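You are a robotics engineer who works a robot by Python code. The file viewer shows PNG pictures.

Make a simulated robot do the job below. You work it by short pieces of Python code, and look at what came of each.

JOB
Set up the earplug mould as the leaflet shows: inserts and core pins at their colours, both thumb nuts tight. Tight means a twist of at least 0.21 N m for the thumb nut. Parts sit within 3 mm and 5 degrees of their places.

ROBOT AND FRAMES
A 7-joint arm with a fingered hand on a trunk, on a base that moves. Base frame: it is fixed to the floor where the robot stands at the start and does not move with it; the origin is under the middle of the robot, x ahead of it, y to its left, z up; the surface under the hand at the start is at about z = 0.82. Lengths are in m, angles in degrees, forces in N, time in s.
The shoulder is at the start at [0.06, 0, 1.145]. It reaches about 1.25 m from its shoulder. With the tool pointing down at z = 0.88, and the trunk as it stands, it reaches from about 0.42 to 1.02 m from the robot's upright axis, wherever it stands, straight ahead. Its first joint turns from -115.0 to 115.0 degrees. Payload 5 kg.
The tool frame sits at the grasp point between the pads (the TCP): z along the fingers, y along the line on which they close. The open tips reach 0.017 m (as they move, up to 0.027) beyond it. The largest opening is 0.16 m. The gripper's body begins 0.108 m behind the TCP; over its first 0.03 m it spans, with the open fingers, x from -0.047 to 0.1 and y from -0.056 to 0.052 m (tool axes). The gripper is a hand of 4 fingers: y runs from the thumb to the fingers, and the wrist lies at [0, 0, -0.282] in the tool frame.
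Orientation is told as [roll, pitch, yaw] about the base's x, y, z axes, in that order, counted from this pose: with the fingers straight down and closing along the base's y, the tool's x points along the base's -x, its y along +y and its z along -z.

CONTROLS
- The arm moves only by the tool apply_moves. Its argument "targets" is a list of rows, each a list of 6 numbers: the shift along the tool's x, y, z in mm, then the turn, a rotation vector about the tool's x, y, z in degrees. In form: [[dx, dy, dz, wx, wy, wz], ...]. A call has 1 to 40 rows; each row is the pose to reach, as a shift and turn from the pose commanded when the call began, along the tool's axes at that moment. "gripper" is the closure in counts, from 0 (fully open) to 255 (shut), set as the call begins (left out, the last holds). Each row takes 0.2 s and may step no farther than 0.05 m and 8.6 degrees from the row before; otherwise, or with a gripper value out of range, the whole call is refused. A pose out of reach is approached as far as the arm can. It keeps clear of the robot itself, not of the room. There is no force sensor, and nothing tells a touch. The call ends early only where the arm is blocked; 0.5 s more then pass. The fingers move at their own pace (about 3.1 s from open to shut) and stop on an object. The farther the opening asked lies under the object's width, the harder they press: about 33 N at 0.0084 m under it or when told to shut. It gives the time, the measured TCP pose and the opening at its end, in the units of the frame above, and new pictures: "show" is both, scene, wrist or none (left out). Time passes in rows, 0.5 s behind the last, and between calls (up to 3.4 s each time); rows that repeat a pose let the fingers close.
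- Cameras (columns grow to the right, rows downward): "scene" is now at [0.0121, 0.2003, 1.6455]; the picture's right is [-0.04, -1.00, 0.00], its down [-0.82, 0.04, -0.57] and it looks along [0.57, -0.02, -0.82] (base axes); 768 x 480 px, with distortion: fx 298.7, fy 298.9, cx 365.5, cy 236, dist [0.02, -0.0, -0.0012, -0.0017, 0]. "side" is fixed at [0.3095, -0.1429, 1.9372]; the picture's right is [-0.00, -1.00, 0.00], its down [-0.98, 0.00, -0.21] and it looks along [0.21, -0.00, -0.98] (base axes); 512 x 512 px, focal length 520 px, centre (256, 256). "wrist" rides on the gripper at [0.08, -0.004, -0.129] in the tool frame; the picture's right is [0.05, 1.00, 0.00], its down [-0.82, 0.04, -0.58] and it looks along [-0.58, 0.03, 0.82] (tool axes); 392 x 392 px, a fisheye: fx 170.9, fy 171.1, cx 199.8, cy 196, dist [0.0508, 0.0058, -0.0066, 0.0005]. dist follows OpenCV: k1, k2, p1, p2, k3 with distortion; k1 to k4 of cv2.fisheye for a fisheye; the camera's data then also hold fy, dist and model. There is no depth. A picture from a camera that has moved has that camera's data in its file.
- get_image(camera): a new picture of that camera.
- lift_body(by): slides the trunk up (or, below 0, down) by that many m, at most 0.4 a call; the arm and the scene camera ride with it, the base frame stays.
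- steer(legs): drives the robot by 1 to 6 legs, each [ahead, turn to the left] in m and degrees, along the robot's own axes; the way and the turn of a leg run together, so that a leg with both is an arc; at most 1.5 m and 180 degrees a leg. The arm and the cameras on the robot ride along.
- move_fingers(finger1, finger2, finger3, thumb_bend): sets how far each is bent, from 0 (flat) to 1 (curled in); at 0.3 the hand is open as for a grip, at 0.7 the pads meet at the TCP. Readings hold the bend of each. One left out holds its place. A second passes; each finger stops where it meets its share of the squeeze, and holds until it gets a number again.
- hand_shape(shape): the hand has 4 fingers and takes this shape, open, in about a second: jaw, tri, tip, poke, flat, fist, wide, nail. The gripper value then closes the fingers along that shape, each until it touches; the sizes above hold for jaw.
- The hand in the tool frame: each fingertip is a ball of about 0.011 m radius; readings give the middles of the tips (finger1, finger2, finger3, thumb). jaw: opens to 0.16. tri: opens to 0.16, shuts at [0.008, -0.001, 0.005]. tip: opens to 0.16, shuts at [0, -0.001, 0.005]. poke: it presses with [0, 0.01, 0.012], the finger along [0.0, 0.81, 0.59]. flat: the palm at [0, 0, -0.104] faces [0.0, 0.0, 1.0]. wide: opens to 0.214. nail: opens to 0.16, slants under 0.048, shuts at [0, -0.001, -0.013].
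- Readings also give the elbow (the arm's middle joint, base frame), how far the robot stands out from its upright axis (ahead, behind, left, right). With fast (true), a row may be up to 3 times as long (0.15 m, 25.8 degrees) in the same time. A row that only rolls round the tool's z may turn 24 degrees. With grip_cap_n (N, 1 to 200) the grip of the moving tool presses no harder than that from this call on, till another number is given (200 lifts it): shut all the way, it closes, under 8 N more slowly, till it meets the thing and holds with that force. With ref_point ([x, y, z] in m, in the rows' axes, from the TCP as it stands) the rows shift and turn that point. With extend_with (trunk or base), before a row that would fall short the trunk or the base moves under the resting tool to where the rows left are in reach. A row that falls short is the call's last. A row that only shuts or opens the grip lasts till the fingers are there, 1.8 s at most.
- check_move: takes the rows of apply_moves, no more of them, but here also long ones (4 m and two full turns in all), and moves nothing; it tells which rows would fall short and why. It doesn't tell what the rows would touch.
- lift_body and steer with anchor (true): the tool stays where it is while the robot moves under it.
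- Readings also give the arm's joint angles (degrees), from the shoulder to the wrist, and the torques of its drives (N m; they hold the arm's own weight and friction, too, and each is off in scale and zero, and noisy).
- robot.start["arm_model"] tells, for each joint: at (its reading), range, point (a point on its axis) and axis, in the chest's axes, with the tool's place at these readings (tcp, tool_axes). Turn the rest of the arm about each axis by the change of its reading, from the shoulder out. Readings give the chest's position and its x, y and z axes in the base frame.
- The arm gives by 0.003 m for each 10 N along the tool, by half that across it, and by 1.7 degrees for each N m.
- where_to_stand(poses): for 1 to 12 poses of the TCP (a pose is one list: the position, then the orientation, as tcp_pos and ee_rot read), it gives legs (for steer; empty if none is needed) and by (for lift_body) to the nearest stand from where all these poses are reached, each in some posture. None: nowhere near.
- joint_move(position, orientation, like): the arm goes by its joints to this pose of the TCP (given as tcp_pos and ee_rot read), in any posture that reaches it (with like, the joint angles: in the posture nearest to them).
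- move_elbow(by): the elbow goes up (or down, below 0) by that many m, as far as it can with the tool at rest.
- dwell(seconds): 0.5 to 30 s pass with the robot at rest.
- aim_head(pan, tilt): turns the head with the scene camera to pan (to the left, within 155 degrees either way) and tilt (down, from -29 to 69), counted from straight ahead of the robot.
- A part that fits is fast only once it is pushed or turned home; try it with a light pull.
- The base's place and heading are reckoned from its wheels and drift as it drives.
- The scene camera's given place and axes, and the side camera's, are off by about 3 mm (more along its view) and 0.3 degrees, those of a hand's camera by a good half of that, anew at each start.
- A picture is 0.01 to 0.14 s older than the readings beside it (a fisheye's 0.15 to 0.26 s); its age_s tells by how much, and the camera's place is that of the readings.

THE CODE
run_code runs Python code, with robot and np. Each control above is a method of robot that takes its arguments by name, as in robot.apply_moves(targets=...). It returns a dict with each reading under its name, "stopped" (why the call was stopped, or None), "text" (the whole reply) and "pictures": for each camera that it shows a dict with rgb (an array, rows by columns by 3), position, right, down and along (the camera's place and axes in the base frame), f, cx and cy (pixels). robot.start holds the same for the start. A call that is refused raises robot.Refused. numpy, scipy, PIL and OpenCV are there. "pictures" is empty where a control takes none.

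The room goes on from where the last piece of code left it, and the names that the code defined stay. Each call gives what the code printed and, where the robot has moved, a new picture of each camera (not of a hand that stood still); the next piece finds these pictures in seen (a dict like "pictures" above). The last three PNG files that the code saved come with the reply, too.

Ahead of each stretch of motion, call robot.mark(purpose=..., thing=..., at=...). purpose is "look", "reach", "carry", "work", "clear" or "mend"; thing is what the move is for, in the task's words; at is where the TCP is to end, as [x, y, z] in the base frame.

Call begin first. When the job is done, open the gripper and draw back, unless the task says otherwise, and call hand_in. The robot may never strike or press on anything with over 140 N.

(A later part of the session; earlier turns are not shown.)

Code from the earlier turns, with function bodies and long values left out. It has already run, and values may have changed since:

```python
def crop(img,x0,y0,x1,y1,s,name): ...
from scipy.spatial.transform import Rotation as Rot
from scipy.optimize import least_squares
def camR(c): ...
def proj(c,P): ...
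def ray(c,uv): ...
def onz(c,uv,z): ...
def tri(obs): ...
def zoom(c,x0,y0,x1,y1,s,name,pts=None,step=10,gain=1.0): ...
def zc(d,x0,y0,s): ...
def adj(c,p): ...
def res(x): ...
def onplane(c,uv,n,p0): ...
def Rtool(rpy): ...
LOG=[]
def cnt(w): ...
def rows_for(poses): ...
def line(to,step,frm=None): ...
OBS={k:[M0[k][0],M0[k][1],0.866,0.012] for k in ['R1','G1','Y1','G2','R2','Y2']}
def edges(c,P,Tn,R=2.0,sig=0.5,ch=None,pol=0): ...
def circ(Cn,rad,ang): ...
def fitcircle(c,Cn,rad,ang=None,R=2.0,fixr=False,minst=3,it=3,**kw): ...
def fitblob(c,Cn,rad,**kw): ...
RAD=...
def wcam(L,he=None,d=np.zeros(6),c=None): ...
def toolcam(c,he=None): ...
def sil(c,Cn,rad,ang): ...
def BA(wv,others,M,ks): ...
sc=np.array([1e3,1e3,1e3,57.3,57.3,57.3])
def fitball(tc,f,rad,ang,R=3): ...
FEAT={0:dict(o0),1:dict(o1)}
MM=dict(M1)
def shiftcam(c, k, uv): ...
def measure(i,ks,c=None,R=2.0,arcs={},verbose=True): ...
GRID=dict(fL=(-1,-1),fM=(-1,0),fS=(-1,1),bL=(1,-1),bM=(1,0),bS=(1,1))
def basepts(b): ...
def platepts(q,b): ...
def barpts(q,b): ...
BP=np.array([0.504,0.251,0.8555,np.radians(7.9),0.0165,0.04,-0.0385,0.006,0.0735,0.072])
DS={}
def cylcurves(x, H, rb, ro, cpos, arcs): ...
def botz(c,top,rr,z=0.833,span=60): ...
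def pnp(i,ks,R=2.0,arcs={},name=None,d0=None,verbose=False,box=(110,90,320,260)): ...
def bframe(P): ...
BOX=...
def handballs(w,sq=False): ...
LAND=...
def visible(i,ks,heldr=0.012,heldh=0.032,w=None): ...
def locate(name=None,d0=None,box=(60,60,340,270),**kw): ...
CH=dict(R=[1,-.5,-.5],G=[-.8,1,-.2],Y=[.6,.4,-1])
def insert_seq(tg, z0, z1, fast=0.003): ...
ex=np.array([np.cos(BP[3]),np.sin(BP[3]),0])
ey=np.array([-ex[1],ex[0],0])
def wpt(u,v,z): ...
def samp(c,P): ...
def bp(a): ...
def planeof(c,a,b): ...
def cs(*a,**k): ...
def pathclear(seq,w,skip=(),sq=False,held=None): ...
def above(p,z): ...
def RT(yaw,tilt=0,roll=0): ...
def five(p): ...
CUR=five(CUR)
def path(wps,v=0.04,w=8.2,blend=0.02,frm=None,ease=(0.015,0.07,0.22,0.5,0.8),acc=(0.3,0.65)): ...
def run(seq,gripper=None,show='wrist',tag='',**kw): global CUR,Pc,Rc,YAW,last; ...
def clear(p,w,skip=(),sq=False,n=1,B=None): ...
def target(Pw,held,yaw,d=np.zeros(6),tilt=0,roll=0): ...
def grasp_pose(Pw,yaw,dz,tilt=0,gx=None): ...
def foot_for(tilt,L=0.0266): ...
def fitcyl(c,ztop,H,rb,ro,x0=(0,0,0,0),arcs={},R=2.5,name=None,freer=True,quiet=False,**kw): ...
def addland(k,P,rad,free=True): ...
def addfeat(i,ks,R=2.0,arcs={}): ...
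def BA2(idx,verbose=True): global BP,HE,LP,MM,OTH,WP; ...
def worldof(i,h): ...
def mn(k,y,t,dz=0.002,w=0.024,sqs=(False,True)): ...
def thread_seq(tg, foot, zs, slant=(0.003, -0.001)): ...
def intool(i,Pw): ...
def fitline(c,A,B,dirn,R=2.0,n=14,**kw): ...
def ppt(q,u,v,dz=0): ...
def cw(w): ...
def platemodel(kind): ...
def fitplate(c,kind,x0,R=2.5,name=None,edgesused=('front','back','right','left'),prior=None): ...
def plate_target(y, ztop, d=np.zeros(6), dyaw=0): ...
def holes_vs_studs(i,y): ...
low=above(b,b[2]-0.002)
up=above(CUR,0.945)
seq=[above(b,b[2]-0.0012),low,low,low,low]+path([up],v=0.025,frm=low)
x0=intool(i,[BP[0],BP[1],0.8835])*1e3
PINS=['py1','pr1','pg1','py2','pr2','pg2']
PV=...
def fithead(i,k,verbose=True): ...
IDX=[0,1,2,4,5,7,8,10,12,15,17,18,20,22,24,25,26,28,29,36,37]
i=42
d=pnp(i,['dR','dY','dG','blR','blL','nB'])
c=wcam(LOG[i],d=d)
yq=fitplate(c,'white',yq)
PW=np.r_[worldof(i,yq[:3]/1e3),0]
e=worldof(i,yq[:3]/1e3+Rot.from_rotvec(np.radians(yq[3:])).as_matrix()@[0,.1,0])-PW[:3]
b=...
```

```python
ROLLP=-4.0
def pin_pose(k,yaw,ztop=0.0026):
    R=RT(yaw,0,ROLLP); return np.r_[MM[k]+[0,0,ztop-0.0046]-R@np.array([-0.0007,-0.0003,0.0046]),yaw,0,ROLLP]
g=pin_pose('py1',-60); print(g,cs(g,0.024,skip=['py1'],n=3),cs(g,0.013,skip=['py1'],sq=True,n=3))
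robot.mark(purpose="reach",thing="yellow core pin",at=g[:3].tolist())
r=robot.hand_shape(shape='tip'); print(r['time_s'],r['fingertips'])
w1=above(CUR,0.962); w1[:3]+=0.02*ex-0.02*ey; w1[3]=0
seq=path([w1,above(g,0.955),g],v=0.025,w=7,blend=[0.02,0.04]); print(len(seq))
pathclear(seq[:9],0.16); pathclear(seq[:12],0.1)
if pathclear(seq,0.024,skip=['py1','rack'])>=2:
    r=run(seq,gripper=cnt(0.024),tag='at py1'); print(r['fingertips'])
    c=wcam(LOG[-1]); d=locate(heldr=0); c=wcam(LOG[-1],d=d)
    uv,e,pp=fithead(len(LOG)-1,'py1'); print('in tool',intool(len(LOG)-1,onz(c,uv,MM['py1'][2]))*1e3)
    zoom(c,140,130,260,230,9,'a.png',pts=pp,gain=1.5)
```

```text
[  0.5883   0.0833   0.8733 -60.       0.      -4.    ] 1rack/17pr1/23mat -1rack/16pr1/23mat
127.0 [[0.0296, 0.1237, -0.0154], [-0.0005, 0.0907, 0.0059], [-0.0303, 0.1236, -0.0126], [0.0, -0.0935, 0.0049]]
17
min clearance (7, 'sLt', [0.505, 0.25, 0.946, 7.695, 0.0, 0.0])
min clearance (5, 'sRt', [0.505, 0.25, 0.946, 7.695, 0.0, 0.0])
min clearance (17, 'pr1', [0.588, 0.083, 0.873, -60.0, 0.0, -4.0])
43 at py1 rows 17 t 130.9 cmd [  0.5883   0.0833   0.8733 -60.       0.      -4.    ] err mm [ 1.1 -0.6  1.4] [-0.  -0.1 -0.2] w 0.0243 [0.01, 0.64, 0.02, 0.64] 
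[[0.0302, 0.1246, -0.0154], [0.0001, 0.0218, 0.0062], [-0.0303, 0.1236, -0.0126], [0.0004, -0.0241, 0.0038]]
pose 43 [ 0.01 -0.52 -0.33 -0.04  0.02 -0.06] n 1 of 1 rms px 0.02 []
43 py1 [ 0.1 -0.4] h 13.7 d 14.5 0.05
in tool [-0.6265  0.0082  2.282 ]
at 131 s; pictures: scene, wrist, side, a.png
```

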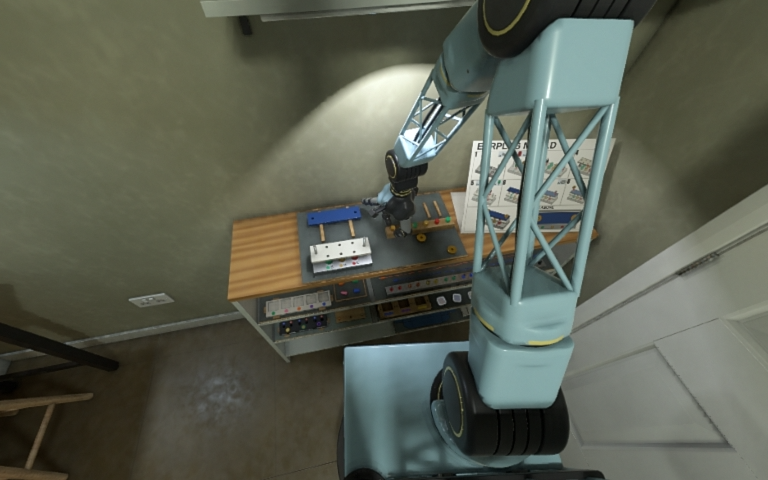

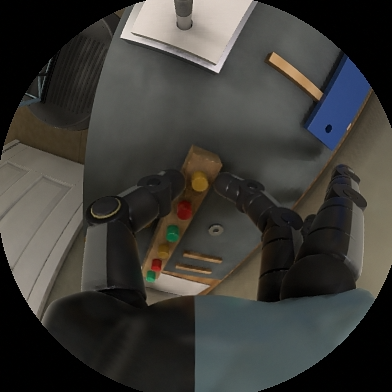

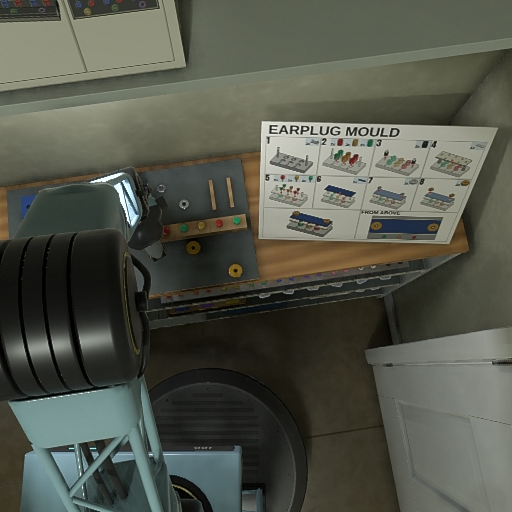

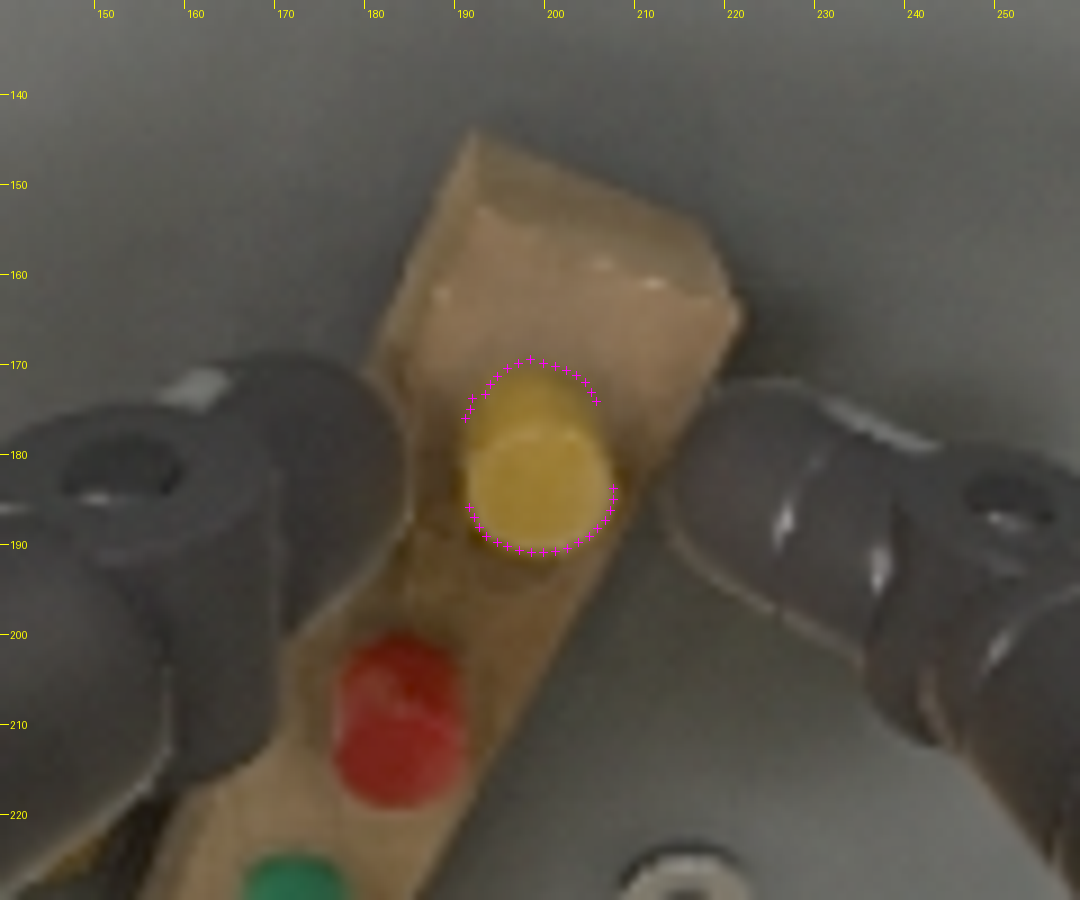

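```python
RACKPINS=list(PINS)
def solvepose(i,d):
    L=LOG[i]; o=FEAT[i]; kk=list(o)
    s=least_squares(lambda d:np.r_[((proj(wcam(L,d=d),[MM[k] for k in kk])-np.array([o[k] for k in kk]))/0.18).ravel(),d[:3]/[0.0007,0.0007,0.001],d[3:]/np.radians(0.17)],d,loss='soft_l1',x_scale=1e-3)
    DS[i]=s.x; print('pose',i,(s.x*sc).round(2),'n',len(kk),'rms px',(np.std(s.fun[:-6])*0.18).round(2)); return s.x
def locate_rack(extra=('w1','w2')):
    i=len(LOG)-1; DS[i]=np.zeros(6); FEAT[i]={}
    RAD.update(w1=.0105,w2=.0105)
    ks=visible(i,[k for k in sorted(LAND) if k in('nA','nB','blR','blL')]+list(extra),heldr=0)
    if ks: measure(i,ks,verbose=False)
    for k in visible(i,RACKPINS,heldr=0):
        uv,e,_=fithead(i,k,False)
        if e<0.16: FEAT[i][k]=uv
    return solvepose(i,np.zeros(6)) if FEAT[i] else np.zeros(6)
d=locate_rack(); i=len(LOG)-1; print(list(FEAT[i]))
uv,e,pp=fithead(i,'py1'); hp=intool(i,onz(wcam(LOG[i],d=d),uv,MM['py1'][2])); print('in tool',hp*1e3)
RACKPINS.remove('py1'); OBS.pop('py1')
g2=CUR.copy(); g2[2]-=np.clip(hp[2]-0.0024,-0.0005,0.001)
def pin_tip(Lp): return np.array([-0.0007,-0.0003,0.0046])+RT(0,0,ROLLP).T@np.array([0,0,-(Lp-0.0023)])
tg=target(MM['HbM']+[0,0,0.004],pin_tip(0.039),-60,roll=ROLLP)
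seq=[g2]*4+[above(g2,g2[2]+z) for z in(0.003,0.010,0.020)]+path([above(g2,0.975),above(tg,0.975),tg],v=0.04,blend=[0.035,0.025],frm=above(g2,g2[2]+0.02),acc=(0.5,0.8))
if pathclear(seq,0.013,sq=True,held=(.004,.041),skip=['rack'])>=2:
    robot.mark(purpose="carry",thing="yellow core pin",at=[float(tg[0]),float(tg[1]),0.901])
    r=run(seq,gripper=cnt(0.006),grip_cap_n=10,tag='pre HbM'); print(r['fingertips'])
    d=locate('a.png',heldr=.008,heldh=.04,w=.013)
    zoom(wcam(LOG[-1]),170,140,230,205,14,'b.png',gain=1.4,step=5)
```

```text
pose 43 [ 0.11 -0.35 -0.9   0.02 -0.08 -0.12] n 5 rms px 0.18
['blR', 'w2', 'py1', 'pg1', 'py2']
43 py1 [-0.   0.1] h 13.6 d 14.4 0.05
in tool [-0.2642 -0.0075  1.7167]
min clearance (16, 'pr1', [0.588, 0.083, 0.873, -60.0, 0.0, -4.0])
44 pre HbM rows 19 t 135.6 cmd [  0.5193   0.2556   0.9289 -60.       0.      -4.    ] err mm [1.9 0.5 0. ] [-0.1 -0.  -0.2] w 0.0122 [0.26, 0.68, 0.24, 0.67] 
[[0.0294, 0.095, 0.0053], [0.0003, 0.0145, 0.0062], [-0.0299, 0.0982, 0.0028], [0.0004, -0.0183, 0.0043]]
pose 44 [ 0.55 -0.95  0.46 -0.06  0.01 -0.18] n 8 of 8 rms px 0.08 []
at 136 s; pictures: scene, wrist, side, a.png, b.png
```

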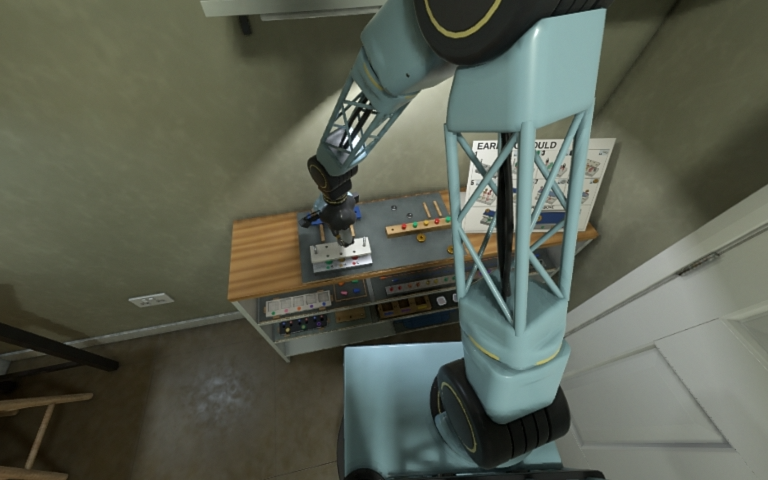

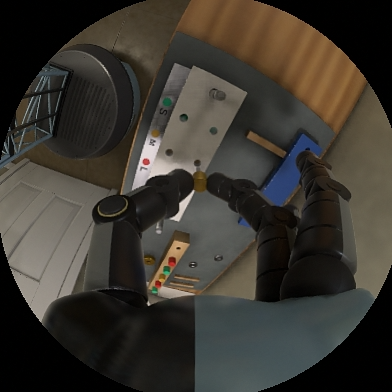

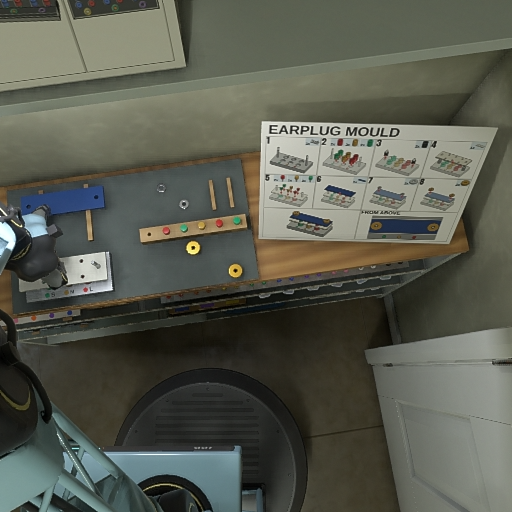

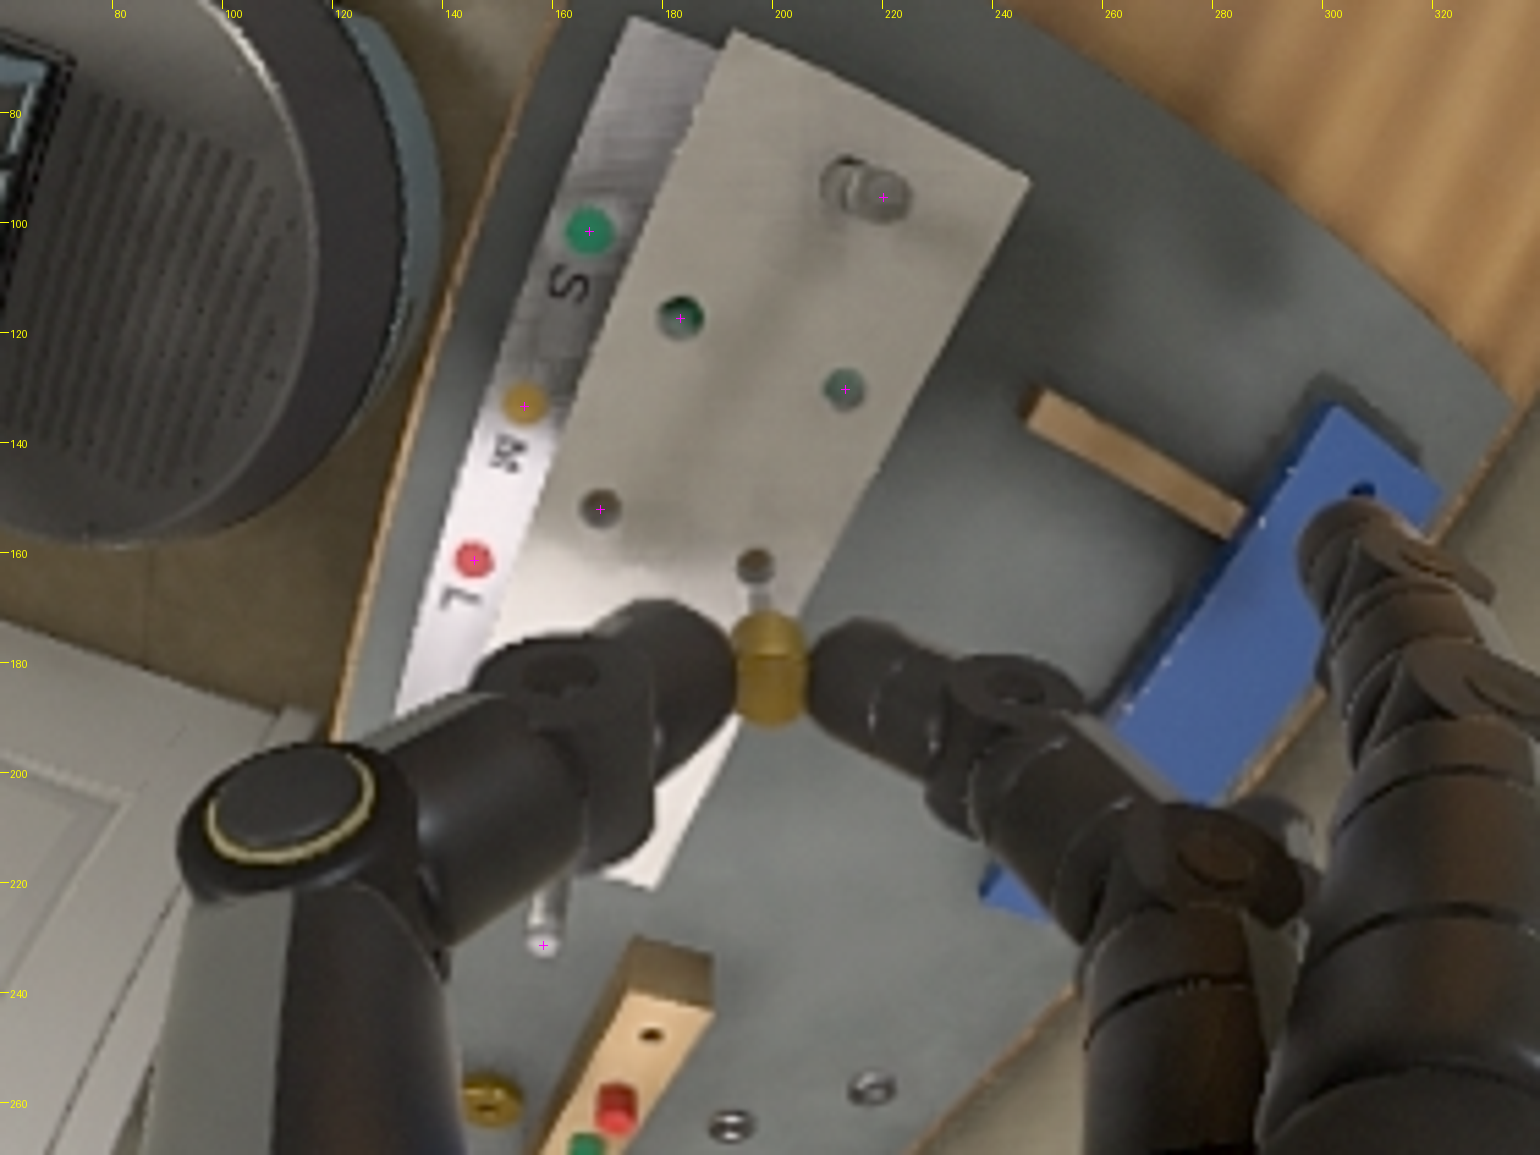

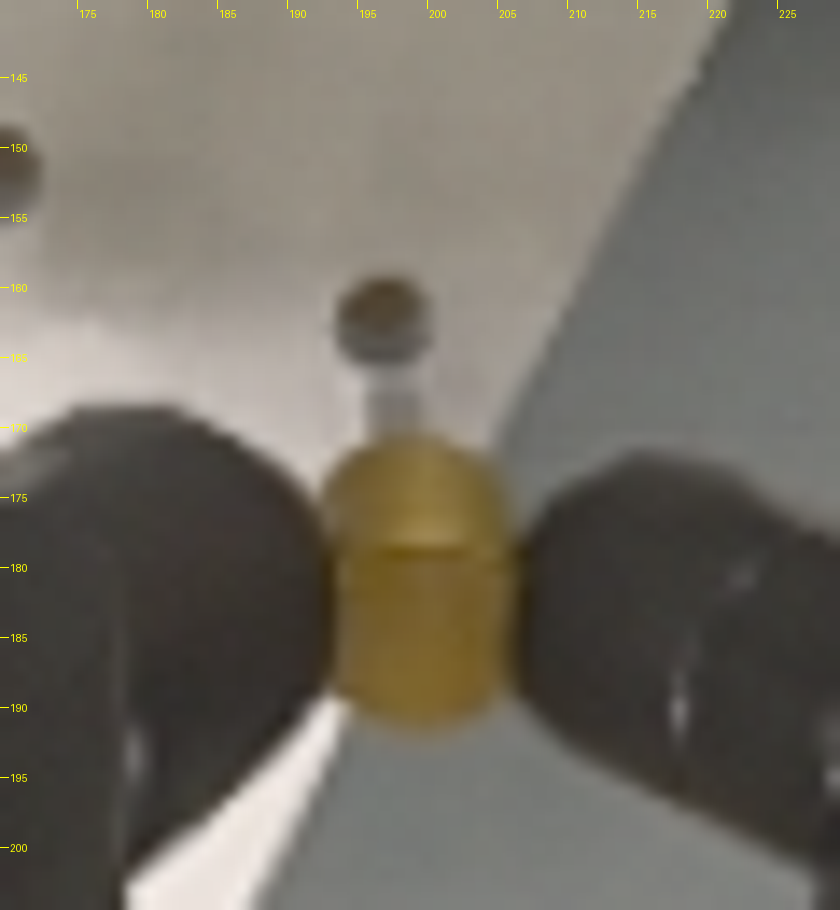

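```python
PA=dict(top=np.arange(130,231,8.),bot=np.arange(-65,66,8.))
def fitpin(i,col,ztop=0.0012,name=None,x0=None):
    c=LOG[i]['r']['pictures']['wrist']; tc=toolcam(c); ax=LOG[i]['R'].T@np.array([0,0,-1.])
    y=np.array([-1.,0.,0,0]) if x0 is None else np.r_[x0,0,0]
    cur=lambda y:cylcurves([y[0]/1e3,y[1]/1e3,ztop,ax[0]*.014+y[2]/1e3,ax[1]*.014+y[3]/1e3],.014,0,.0072,tc['position'],PA)
    for it in range(4):
        P,Tn=cur(y); uv,n,st=edges(tc,P,Tn,R=2.2 if it==0 else 1.2,ch=CH[col]); wt=np.minimum(st/np.median(st),1)
        s=least_squares(lambda y:np.r_[wt*((proj(tc,cur(y)[0])-uv)*n).sum(1),y[2]*3,y[3]*1.5],y,loss='soft_l1',f_scale=.2); y=s.x
    top=np.array([y[0]/1e3,y[1]/1e3,ztop]); a=ax*.014+[y[2]/1e3,y[3]/1e3,0]; a/=np.linalg.norm(a)
    print('head',(top*1e3).round(2),'dev',y[2:].round(2),'res',np.median(abs(s.fun)).round(2))
    pts=proj(tc,[top+a*l for l in(0.014,0.024,0.028,0.032,0.036,0.04)])
    if name: zoom(c,182,150,217,198,20,name,pts=np.vstack([uv,pts]),gain=1.3,step=5)
    return top,a,pts
top,a,pts=fitpin(44,'Y',name='a.png'); print(pts)
print(fitpin(43,'Y',ztop=0.0017)[0])
for l in(0.030,0.034,0.038): print(l,(worldof(44,top+a*l)-MM['HbM'])*1e3)
cc=wcam(LOG[44],d=DS[44]); print(proj(cc,MM['HbM']))
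print(LOG[44]['r']['pictures']['wrist']['rgb'][158:173,192:203].mean(2).round().astype(int))
```

```text
head [-0.78 -0.04  1.2 ] dev [-0.14  0.07] res 0.14
[[198.6979 177.4285]
 [198.1129 172.6623]
 [197.8951 170.8887]
 [197.6857 169.185 ]
 [197.4845 167.5472]
 [197.2908 165.9719]]
head [ 0.01 -0.25  1.7 ] dev [-1.23  0.06] res 0.18
[ 0.     -0.0003  0.0017]
0.03 [ 0.8875 -1.227  14.5734]
0.034 [ 0.9243 -1.2558 10.5737]
0.038 [ 0.9612 -1.2846  6.574 ]
[[196.9462 162.8752]]
[[114 114 113 113 112 112 113 114 112 116 116]
 [119 119 120 109  97  92  93 102 114 115 117]
 [124 128 115  79  48  38  45  72 108 118 115]
 [127 131  74  44  39  40  41  50  82 114 114]
 [135 132  57  39  41  41  42  52  83 113 118]
 [138 121  67  52  45  43  51  63  85 114 118]
 [145 142  72  55  54  54  55  61  80 117 118]
 [149 150 112  67  52  51  54  73 111 120 121]
 [153 152 153 131 103  88  91 108 126 116 118]
 [152 152 166 165 122 100 100 108 122 115 117]
 [155 151 161 160 105  86  87  90 114 121 119]
 [158 155 158 160 107  85  85  86 109 123 123]
 [163 155 159 167 108  83  83  85 104 118 125]
 [168 160 162 152  97  69  68  72  81  88 114]
 [174 170 120  69  57  60  65  72  78  74  69]]
at 136 s; pictures: a.png
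```

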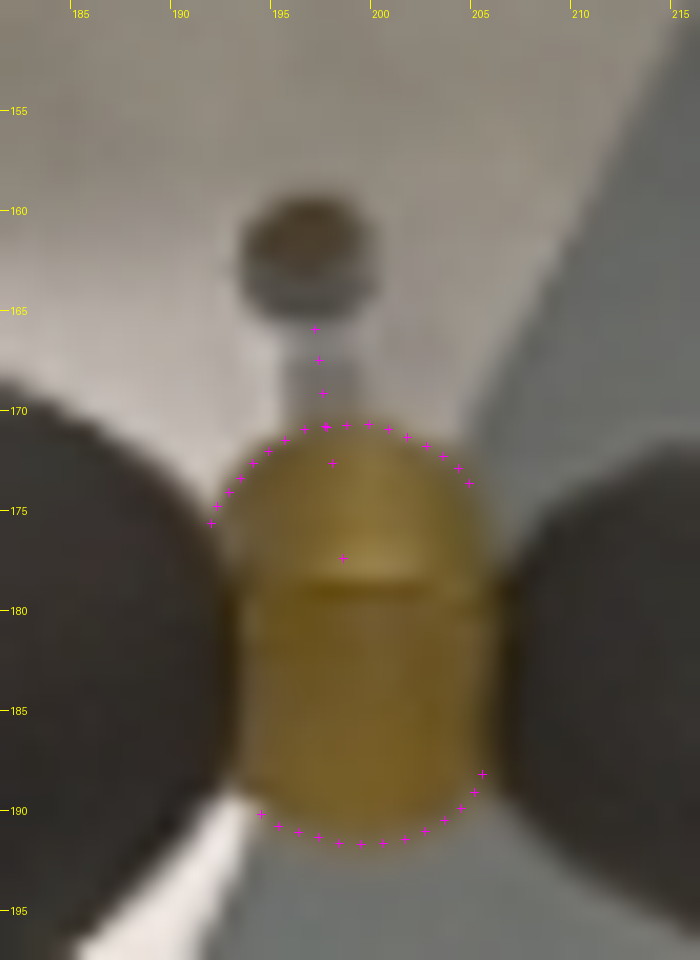

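```python
import inspect
from PIL import Image
tg=target(MM['HbM'], top+a*0.014, -60, DS[44], roll=ROLLP); print(tg, tg-CUR)
print({k:np.round(v,4).tolist() for k,v in MM.items()})
print(OBS); print(BOX); print(RACKPINS, LAND)
c=LOG[44]['r']['pictures']['wrist']
zoom(wcam(LOG[44],d=DS[44]),120,100,280,260,6,'a.png',pts=proj(wcam(LOG[44],d=DS[44]),[MM['HbM']]),gain=1.3,step=20)
r=robot.get_image(camera='side'); Image.fromarray(r['pictures']['side']['rgb']).resize((1024,1024),Image.LANCZOS).save('b.png')
r=robot.get_image(camera='scene'); Image.fromarray(r['pictures']['scene']['rgb']).resize((1536,960),Image.LANCZOS).save('c.png')
```

```text
[  0.5185   0.2567   0.8988 -60.       0.      -4.    ] [-0.0007  0.0011 -0.0301  0.      0.      0.    ]
{'R1': [0.489, 0.105, 0.8631], 'G1': [0.5282, 0.1013, 0.863], 'Y1': [0.5719, 0.1434, 0.8631], 'G2': [0.66, 0.0699, 0.863], 'R2': [0.7129, 0.1081, 0.8631], 'Y2': [0.7438, -0.0615, 0.8631], 'nA': [0.5117, -0.1018, 0.8445], 'nB': [0.5618, -0.0104, 0.8446], 'sp1': [0.5611, 0.0551, 0.853], 'sp2': [0.5622, -0.0556, 0.8531], 'w1': [0.7017, 0.0645, 0.8356], 'w2': [0.6636, 0.013, 0.8356], 'py1': [0.5887, 0.0827, 0.8707], 'pr1': [0.5941, 0.0452, 0.8706], 'pg1': [0.5997, 0.0076, 0.8707], 'py2': [0.6051, -0.0298, 0.8707], 'pr2': [0.6106, -0.0675, 0.8706], 'pg2': [0.6158, -0.1049, 0.8707], 'fL': [0.4927, 0.2097, 0.8534], 'fM': [0.4868, 0.2493, 0.8534], 'fS': [0.4809, 0.2889, 0.8534], 'bL': [0.5253, 0.2146, 0.8534], 'bM': [0.5195, 0.2542, 0.8534], 'bS': [0.5136, 0.2937, 0.8534], 'dR': [0.4696, 0.2125, 0.8534], 'dY': [0.4638, 0.2521, 0.8534], 'dG': [0.4579, 0.2917, 0.8534], 'hR': [0.6062, 0.1909, 0.8513], 'hL': [0.5849, 0.3374, 0.8513], 'hfL': [0.585, 0.2222, 0.8513], 'hfM': [0.5792, 0.2618, 0.8513], 'hfS': [0.5734, 0.3014, 0.8513], 'hbL': [0.6177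, 0.2269, 0.8513], 'hbM': [0.6119, 0.2665, 0.8513], 'hbS': [0.6061, 0.3061, 0.8513], 'blR': [0.6746, 0.2035, 0.8514], 'blL': [0.6535, 0.35, 0.8514], 'sRb': [0.5139, 0.1785, 0.8529], 'sRt': [0.514, 0.1785, 0.9258], 'sLb': [0.4935, 0.3241, 0.8547], 'sLt': [0.4923, 0.3249, 0.9258], 'R1p': [0.5249, 0.2148, 0.8753], 'G2p': [0.4808, 0.2896, 0.8754], 'G1p': [0.5132, 0.2931, 0.8754], 'Y2p': [0.4872, 0.2498, 0.8753], 'Y1p': [0.52, 0.2545, 0.8753], 'R2p': [0.4931, 0.2099, 0.8753], 'HfL': [0.4926, 0.2107, 0.8836], 'HfM': [0.4869, 0.2503, 0.8836], 'HfS': [0.4812, 0.2899, 0.8836], 'HbL': [0.5253, 0.2154, 0.8836], 'HbM': [0.5196, 0.255, 0.8836], 'HbS': [0.5139, 0.2946, 0.8836]}
{'pr1': [np.float64(0.5941314845916565), np.float64(0.04519893115153438), np.float64(0.8706409782671714), 0.0072], 'pg1': [np.float64(0.5997017094189493), np.float64(0.007604222881572754), np.float64(0.8706654829190039), 0.0072], 'py2': [np.float64(0.6050832538970123), np.float64(-0.02979522812927474), np.float64(0.8706542633380236), 0.0072], 'pr2': [np.float64(0.610636037626867), np.float64(-0.06748818014055231), np.float64(0.8706081406077462), 0.0072], 'pg2': [np.float64(0.6158488047081846), np.float64(-0.10490152790545326), np.float64(0.8706704029926644), 0.0072], 'nA': [np.float64(0.5119467172038958), np.float64(-0.10130410826857321), np.float64(0.8443544477695063), 0.0145], 'nB': [np.float64(0.5621410717796795), np.float64(-0.010126945797920782), np.float64(0.8443881964383838), 0.0145], 'sRt': [np.float64(0.5139097537209836), np.float64(0.17870163176359397), np.float64(0.9258134048578824), 0.004], 'sLt': [np.float64(0.49214377267856246), np.float64(0.324896810134218), np.float64(0.9258134048578824), 0.004]}
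{'base': [-0.048, 0.0355, -0.09, 0.09, np.float64(0.8535949635312805)], 'blue': [0.137, 0.187, -0.089, 0.091, np.float64(0.8515780090034124)], 'rack': [0.0455, 0.0755, -0.388, -0.16, np.float64(0.8567168722696131)], 'plate': [-0.029, 0.029, -0.09, 0.091, np.float64(0.8835676178293094)], 'rest1': [0.065, 0.195, -0.052, -0.042, 0.8436], 'rest2': [0.065, 0.195, 0.042, 0.052, 0.8436]}
['pr1', 'pg1', 'py2', 'pr2', 'pg2'] {'dY', 'blL', 'dG', 'HfM', 'nA', 'HbL', 'HfL', 'HfS', 'blR', 'sLt', 'nB', 'HbM', 'dR', 'HbS', 'sRt'}
at 136 s; pictures: a.png, b.png, c.png
```

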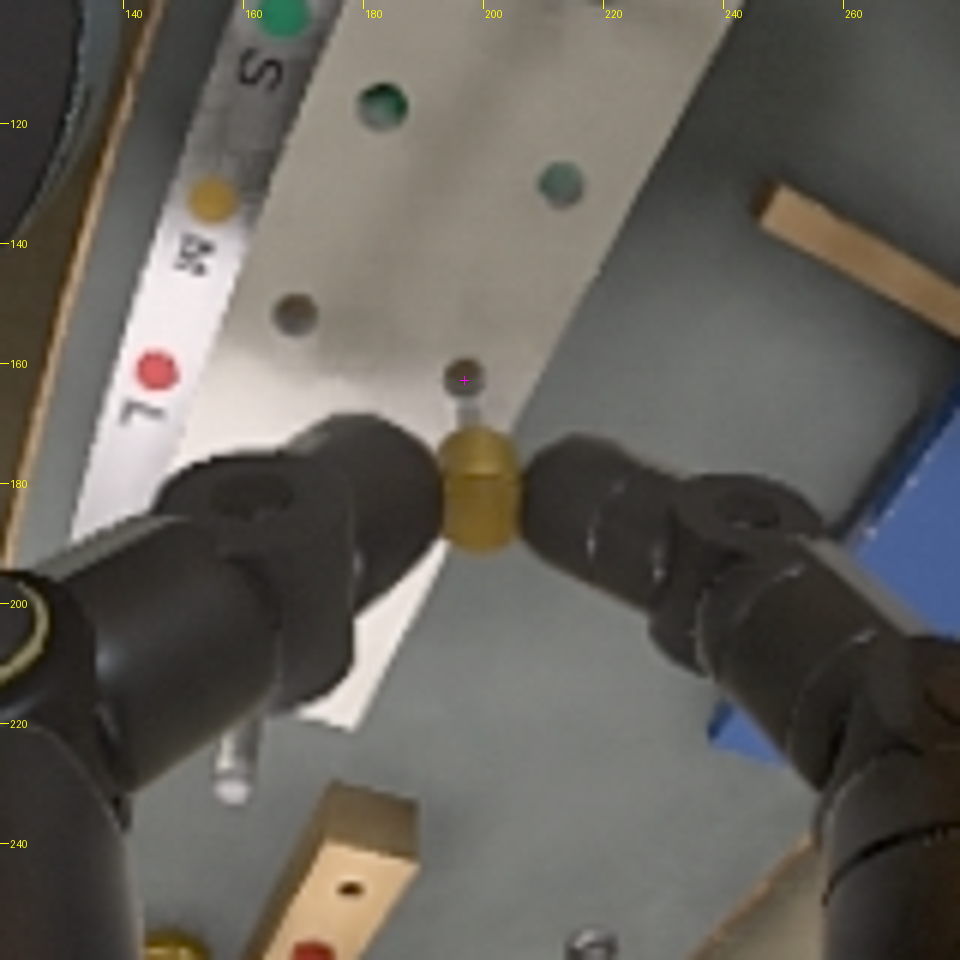

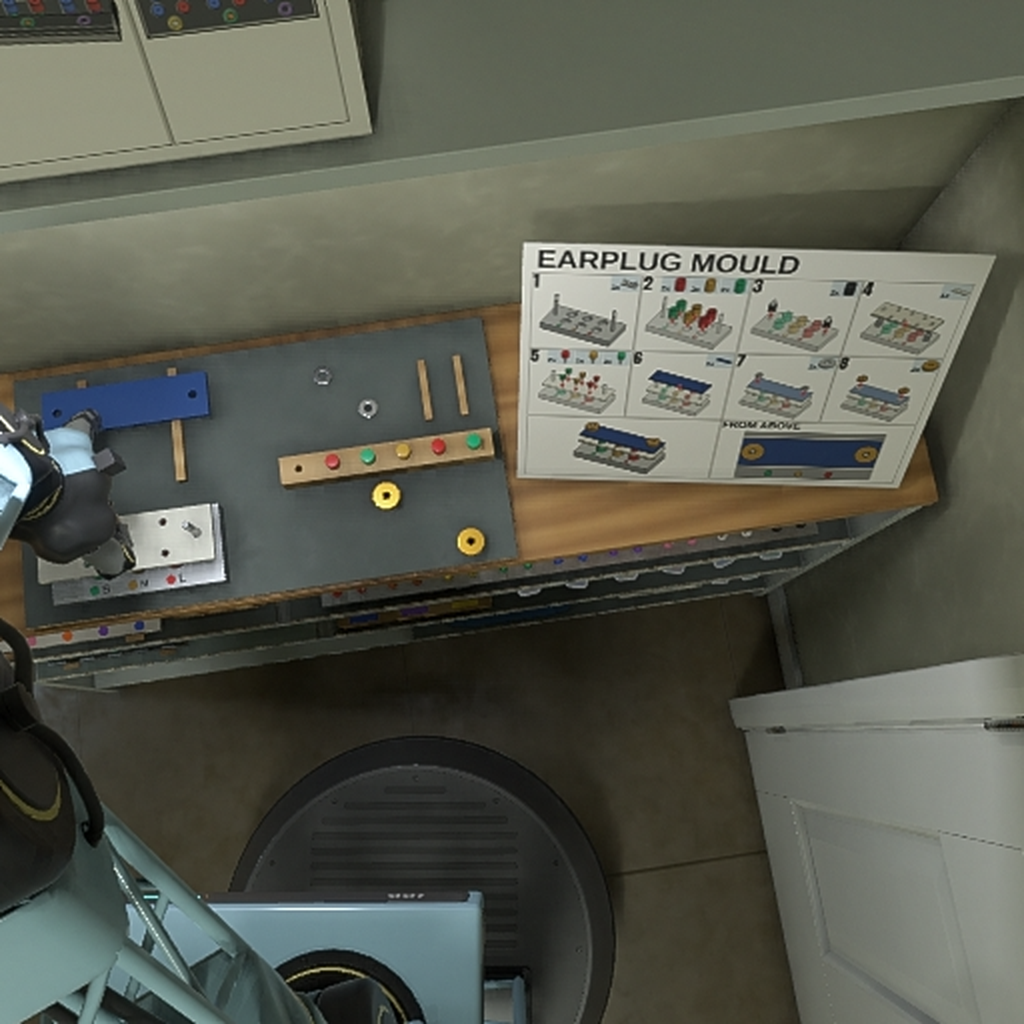

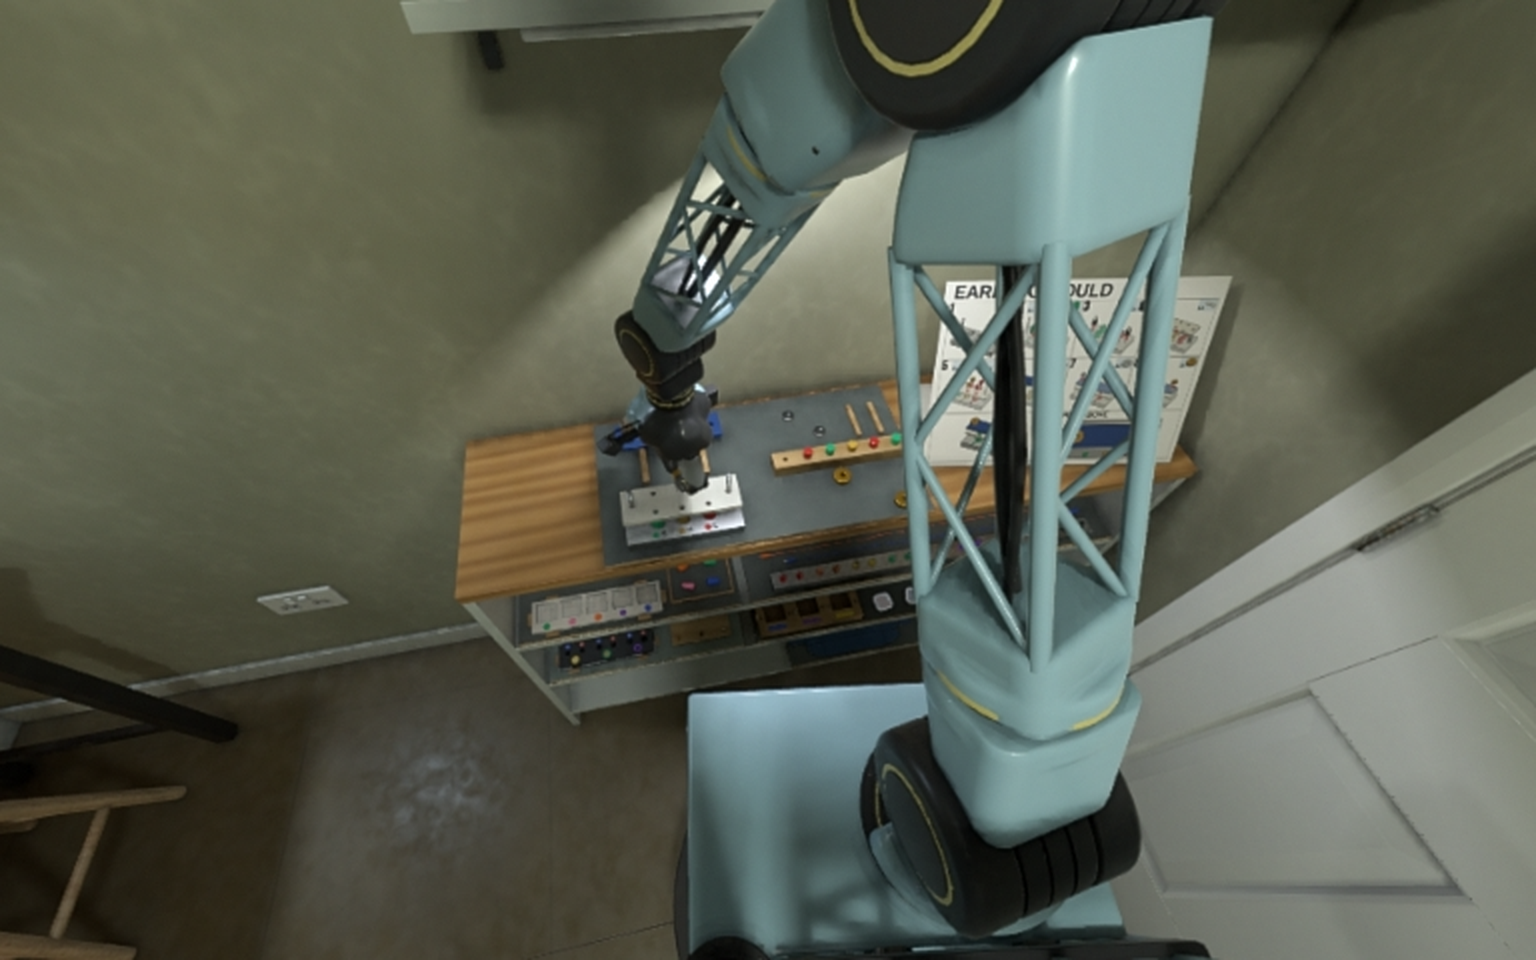

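```python
robot.mark(purpose='carry',thing='yellow core pin',at=[round(float(x),4) for x in tg[:3]])
z1=tg[2]+0.0017
seq=[np.r_[tg[:2],z,tg[3:]] for z in (0.9275,0.9250,0.9220,0.9185,0.9145,0.9100,0.9060,0.9030,z1+0.0007,z1)]
print(cs(seq[-1],0.0144,sq=True,n=3))
r=run(seq,tag='py1 in')
d=locate('a.png',d0=DS[44],heldr=0.0072,heldh=0.014,w=0.0144)
print(d)
t2,a2,_=fitpin(len(LOG)-1,'Y',name='b.png')
print(worldof(len(LOG)-1,t2), MM['HbM'])
```

```text
-1plate/29base/44blue
45 py1 in rows 10 t 137.7 cmd [  0.5185   0.2567   0.9005 -60.       0.      -4.    ] err mm [ 1.4 -0.7  2. ] [-0.1 -0.  -0.2] w 0.0121 [0.26, 0.68, 0.24, 0.67] 
pose 45 [ 0.15 -0.29  0.87 -0.04 -0.06 -0.08] n 7 of 7 rms px 0.11 []
[ 0.0002 -0.0003  0.0009 -0.0008 -0.0011 -0.0014]
head [-0.96 -0.2   1.2 ] dev [-0.12 -0.01] res 0.13
[0.5191 0.2555 0.9001] [0.5196 0.255  0.8836]
at 138 s; pictures: scene, wrist, side, a.png, b.png
```

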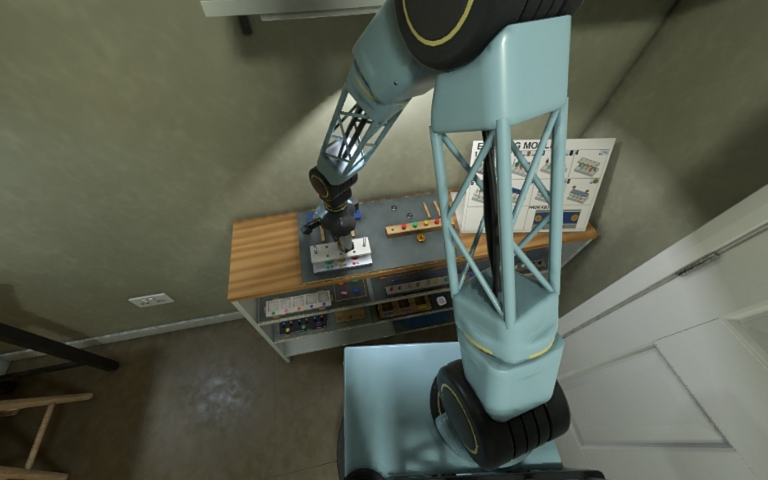

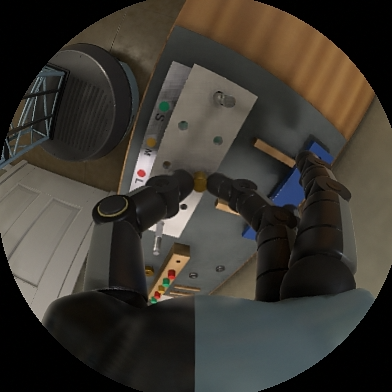

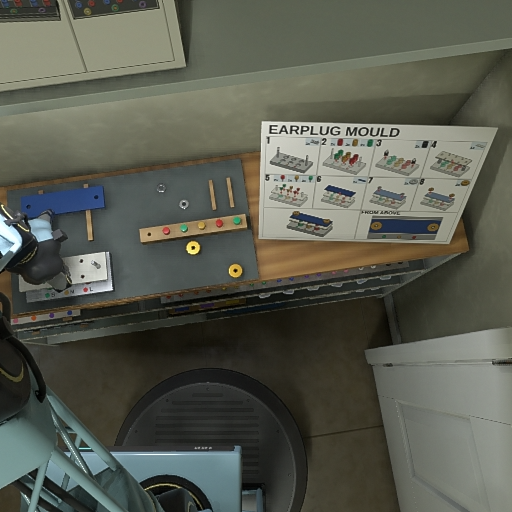

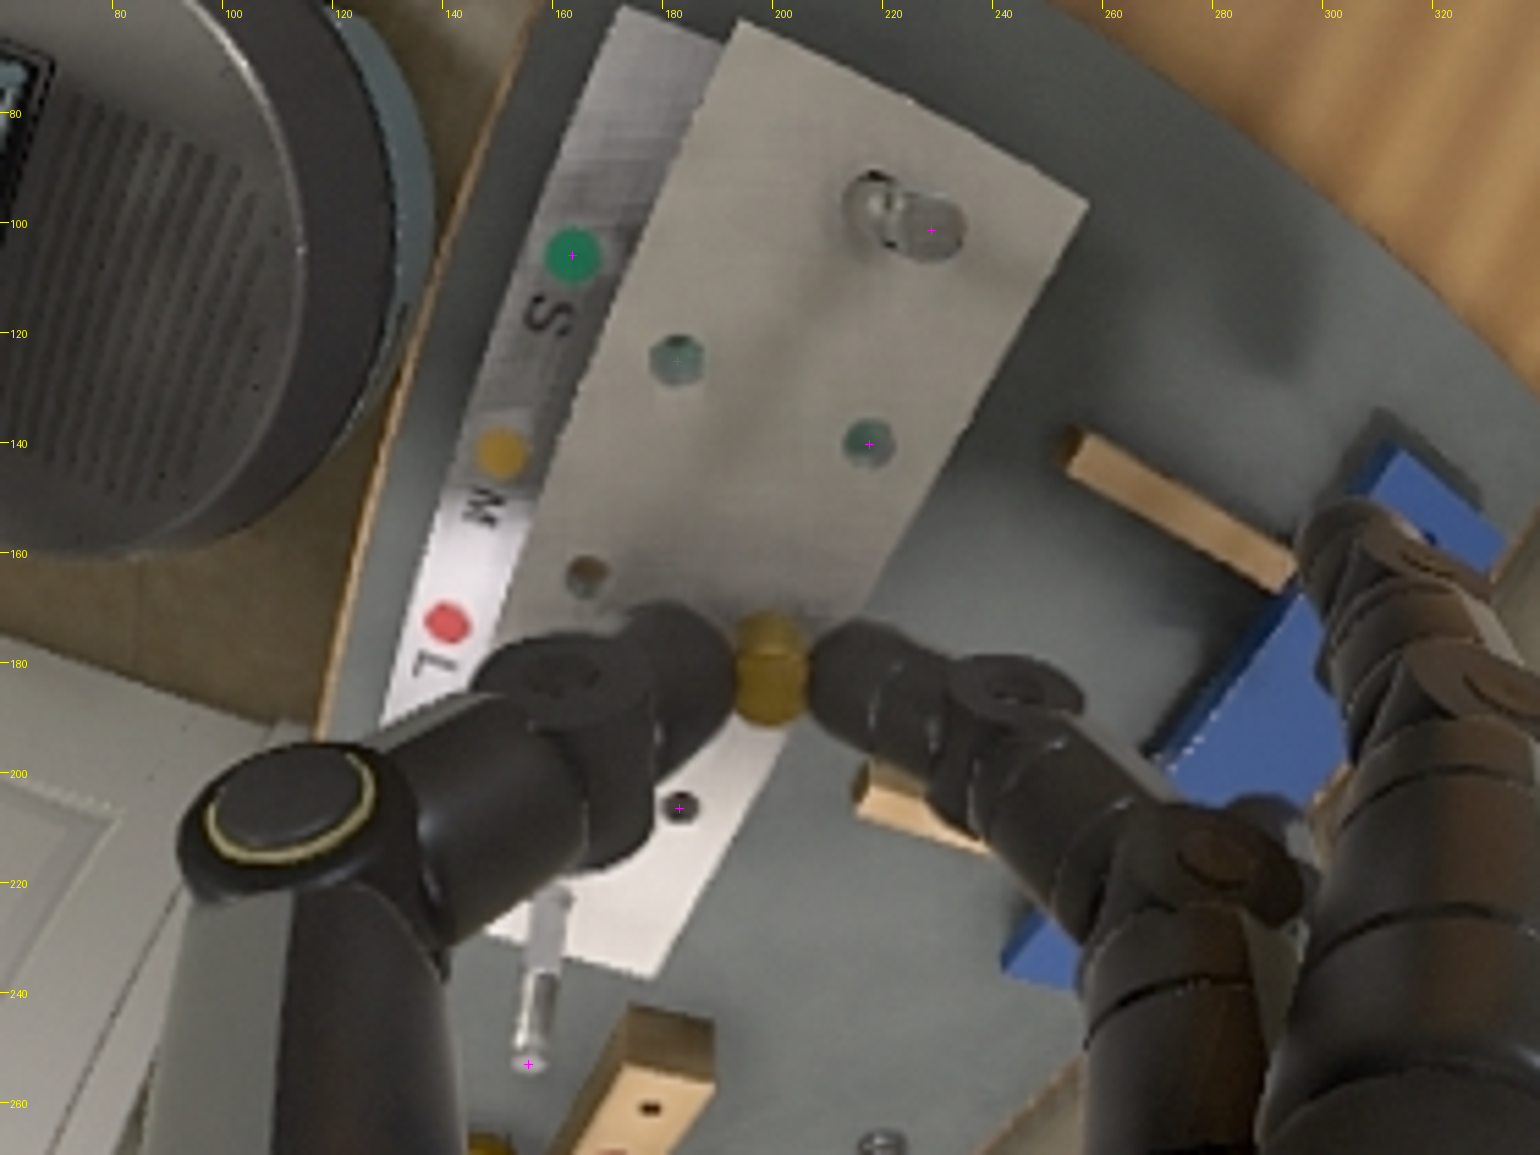

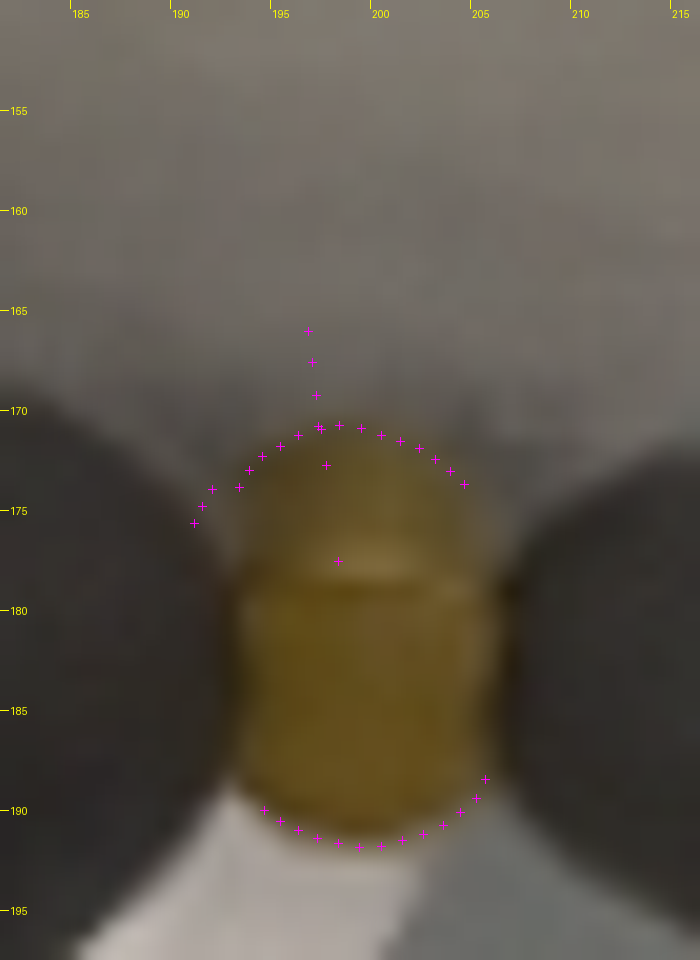

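```python
for i in range(39,46):
    L=LOG[i]; print(i,L['tag'],L['P'].round(4),L['yaw'],np.round(1000*(np.array(L['r']['tcp_pos'])-L['P']),1),L['r']['time_s'],L['r']['grip_width'], None if i not in DS else (DS[i]*1e3).round(2))
OBS['pHbM']=[MM['HbM'][0],MM['HbM'][1],0.8976,0.0072]; LAND.discard('HbM')
g=pin_pose('pr1',-72); print(g, cs(g,0.024,skip=('pr1',),n=3), cs(g,0.0144,skip=('pr1',),sq=True,n=3))
for y in(-60,-66,-72,-78,-84): 
    g=pin_pose('pr1',y); print(y,cs(g,0.024,skip=('pr1',),n=3), cs(g,0.0144,skip=('pr1',),sq=True,n=3))
for h,y in (('HbL',-75),('HbL',-68),('HbL',-82)):
    p=np.r_[MM[h][:2],0.9005,y,0,-4]; print(h,y,cs(p,0.024,skip=('plate',),n=3),cs(p,0.0144,skip=('plate',),sq=True,n=3))
```

```text
39 pre white [0.5034 0.2507 0.9336] 8.405233717278954 [0.1 0.6 0.5] 120.0 0.1812 [-0.13 -0.06  0.06 -0.08 -0.28 -2.67]
40 on white [0.5036 0.251  0.9183] 8.60601362060691 [ 3.   0.3 -0. ] 121.9 0.1802 [ 0.13 -0.1   0.05 -1.47 -2.57  4.29]
41 low white [0.5032 0.2511 0.9045] 8.30601362060691 [ 1.  -0.3  0.5] 123.6 0.1804 [ 0.49 -0.67  0.65 -0.94 -0.9   0.67]
42 off white [0.5032 0.2511 0.945 ] 8.30601362060691 [ 2.4  0.2 -0.1] 126.1 0.1978 [-0.15 -0.44 -1.08 -0.4  -0.33  0.42]
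43 at py1 [0.5883 0.0833 0.8733] -60.0 [ 1.1 -0.6  1.4] 130.9 0.0243 [ 0.11 -0.35 -0.9   0.43 -1.33 -2.16]
44 pre HbM [0.5193 0.2556 0.9289] -60.0 [1.9 0.5 0. ] 135.6 0.0122 [ 0.55 -0.95  0.46 -1.05  0.2  -3.08]
45 py1 in [0.5185 0.2567 0.9005] -60.0 [ 1.4 -0.7  2. ] 137.7 0.0121 [ 0.15 -0.29  0.87 -0.75 -1.1  -1.42]
[  0.5939   0.0459   0.8733 -72.       0.      -4.    ] 2rack/22pg1/23mat 0rack/20pg1/23mat
-60 1rack/17pg1/23mat -1rack/16pg1/23mat
-66 2rack/20pg1/23mat 0rack/18pg1/23mat
-72 2rack/22pg1/23mat 0rack/20pg1/23mat
-78 2rack/23mat/24pg1 0rack/22pg1/23mat
-84 2rack/23mat/26pg1 0rack/23mat/24pg1
HbL -75 16sRt/26pHbM/29base 15sRt/24pHbM/29base
HbL -68 12sRt/23pHbM/29base 12sRt/22pHbM/29base
HbL -82 19sRt/27pHbM/29base 18sRt/24pHbM/29base
at 138 s; pictures: none, as the robot has not moved
```

```python
def to_pin(k,yaw,zc=0.958):
    g=pin_pose(k,yaw)
    seq=path([above(CUR,zc),above(g,zc-0.02),g],blend=[0.03,0.035])
    return g,seq
g,seq=to_pin('pr1',-72,0.965)
pathclear(seq,0.024,skip=('pr1','plate','pHbM','rack'))
print(len(seq)); 
for s in seq: print(s.round(4), cs(s,0.024,skip=('plate',),n=2))
```

```text
min clearance (15, 'sRt', [0.544, 0.184, 0.958, -64.114, 0.0, -4.0])
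13
[  0.5185   0.2567   0.9123 -60.       0.      -4.    ] 7pHbM/40base
[  0.5186   0.2566   0.9378 -60.0073   0.      -4.    ] 26pHbM/50sRt
[  0.5268   0.2335   0.9625 -61.3193   0.      -4.    ] 38sRt/53pHbM
[  0.54     0.1966   0.9593 -63.4208   0.      -4.    ] 16sRt/68wall
[  0.5532   0.1597   0.9558 -65.5214   0.      -4.    ] 26sRt/60wall
[  0.5664   0.1228   0.9523 -67.622    0.      -4.    ] 52wall/58sRt
[  0.5796   0.0859   0.9488 -69.7227   0.      -4.    ] 45wall/71pr1
[  0.5915   0.0525   0.935  -71.6225   0.      -4.    ] 38wall/49pr1
[  0.5939   0.0459   0.9049 -72.       0.      -4.    ] 21pr1/31rack
[  0.5939   0.0459   0.8853 -72.       0.      -4.    ] 7pr1/12rack
[  0.5939   0.0459   0.8766 -72.       0.      -4.    ] 5pr1/5rack
[  0.5939   0.0459   0.8738 -72.       0.      -4.    ] 3rack/5pr1
[  0.5939   0.0459   0.8733 -72.       0.      -4.    ] 2rack/5pr1
at 138 s; pictures: none, as the robot has not moved
```

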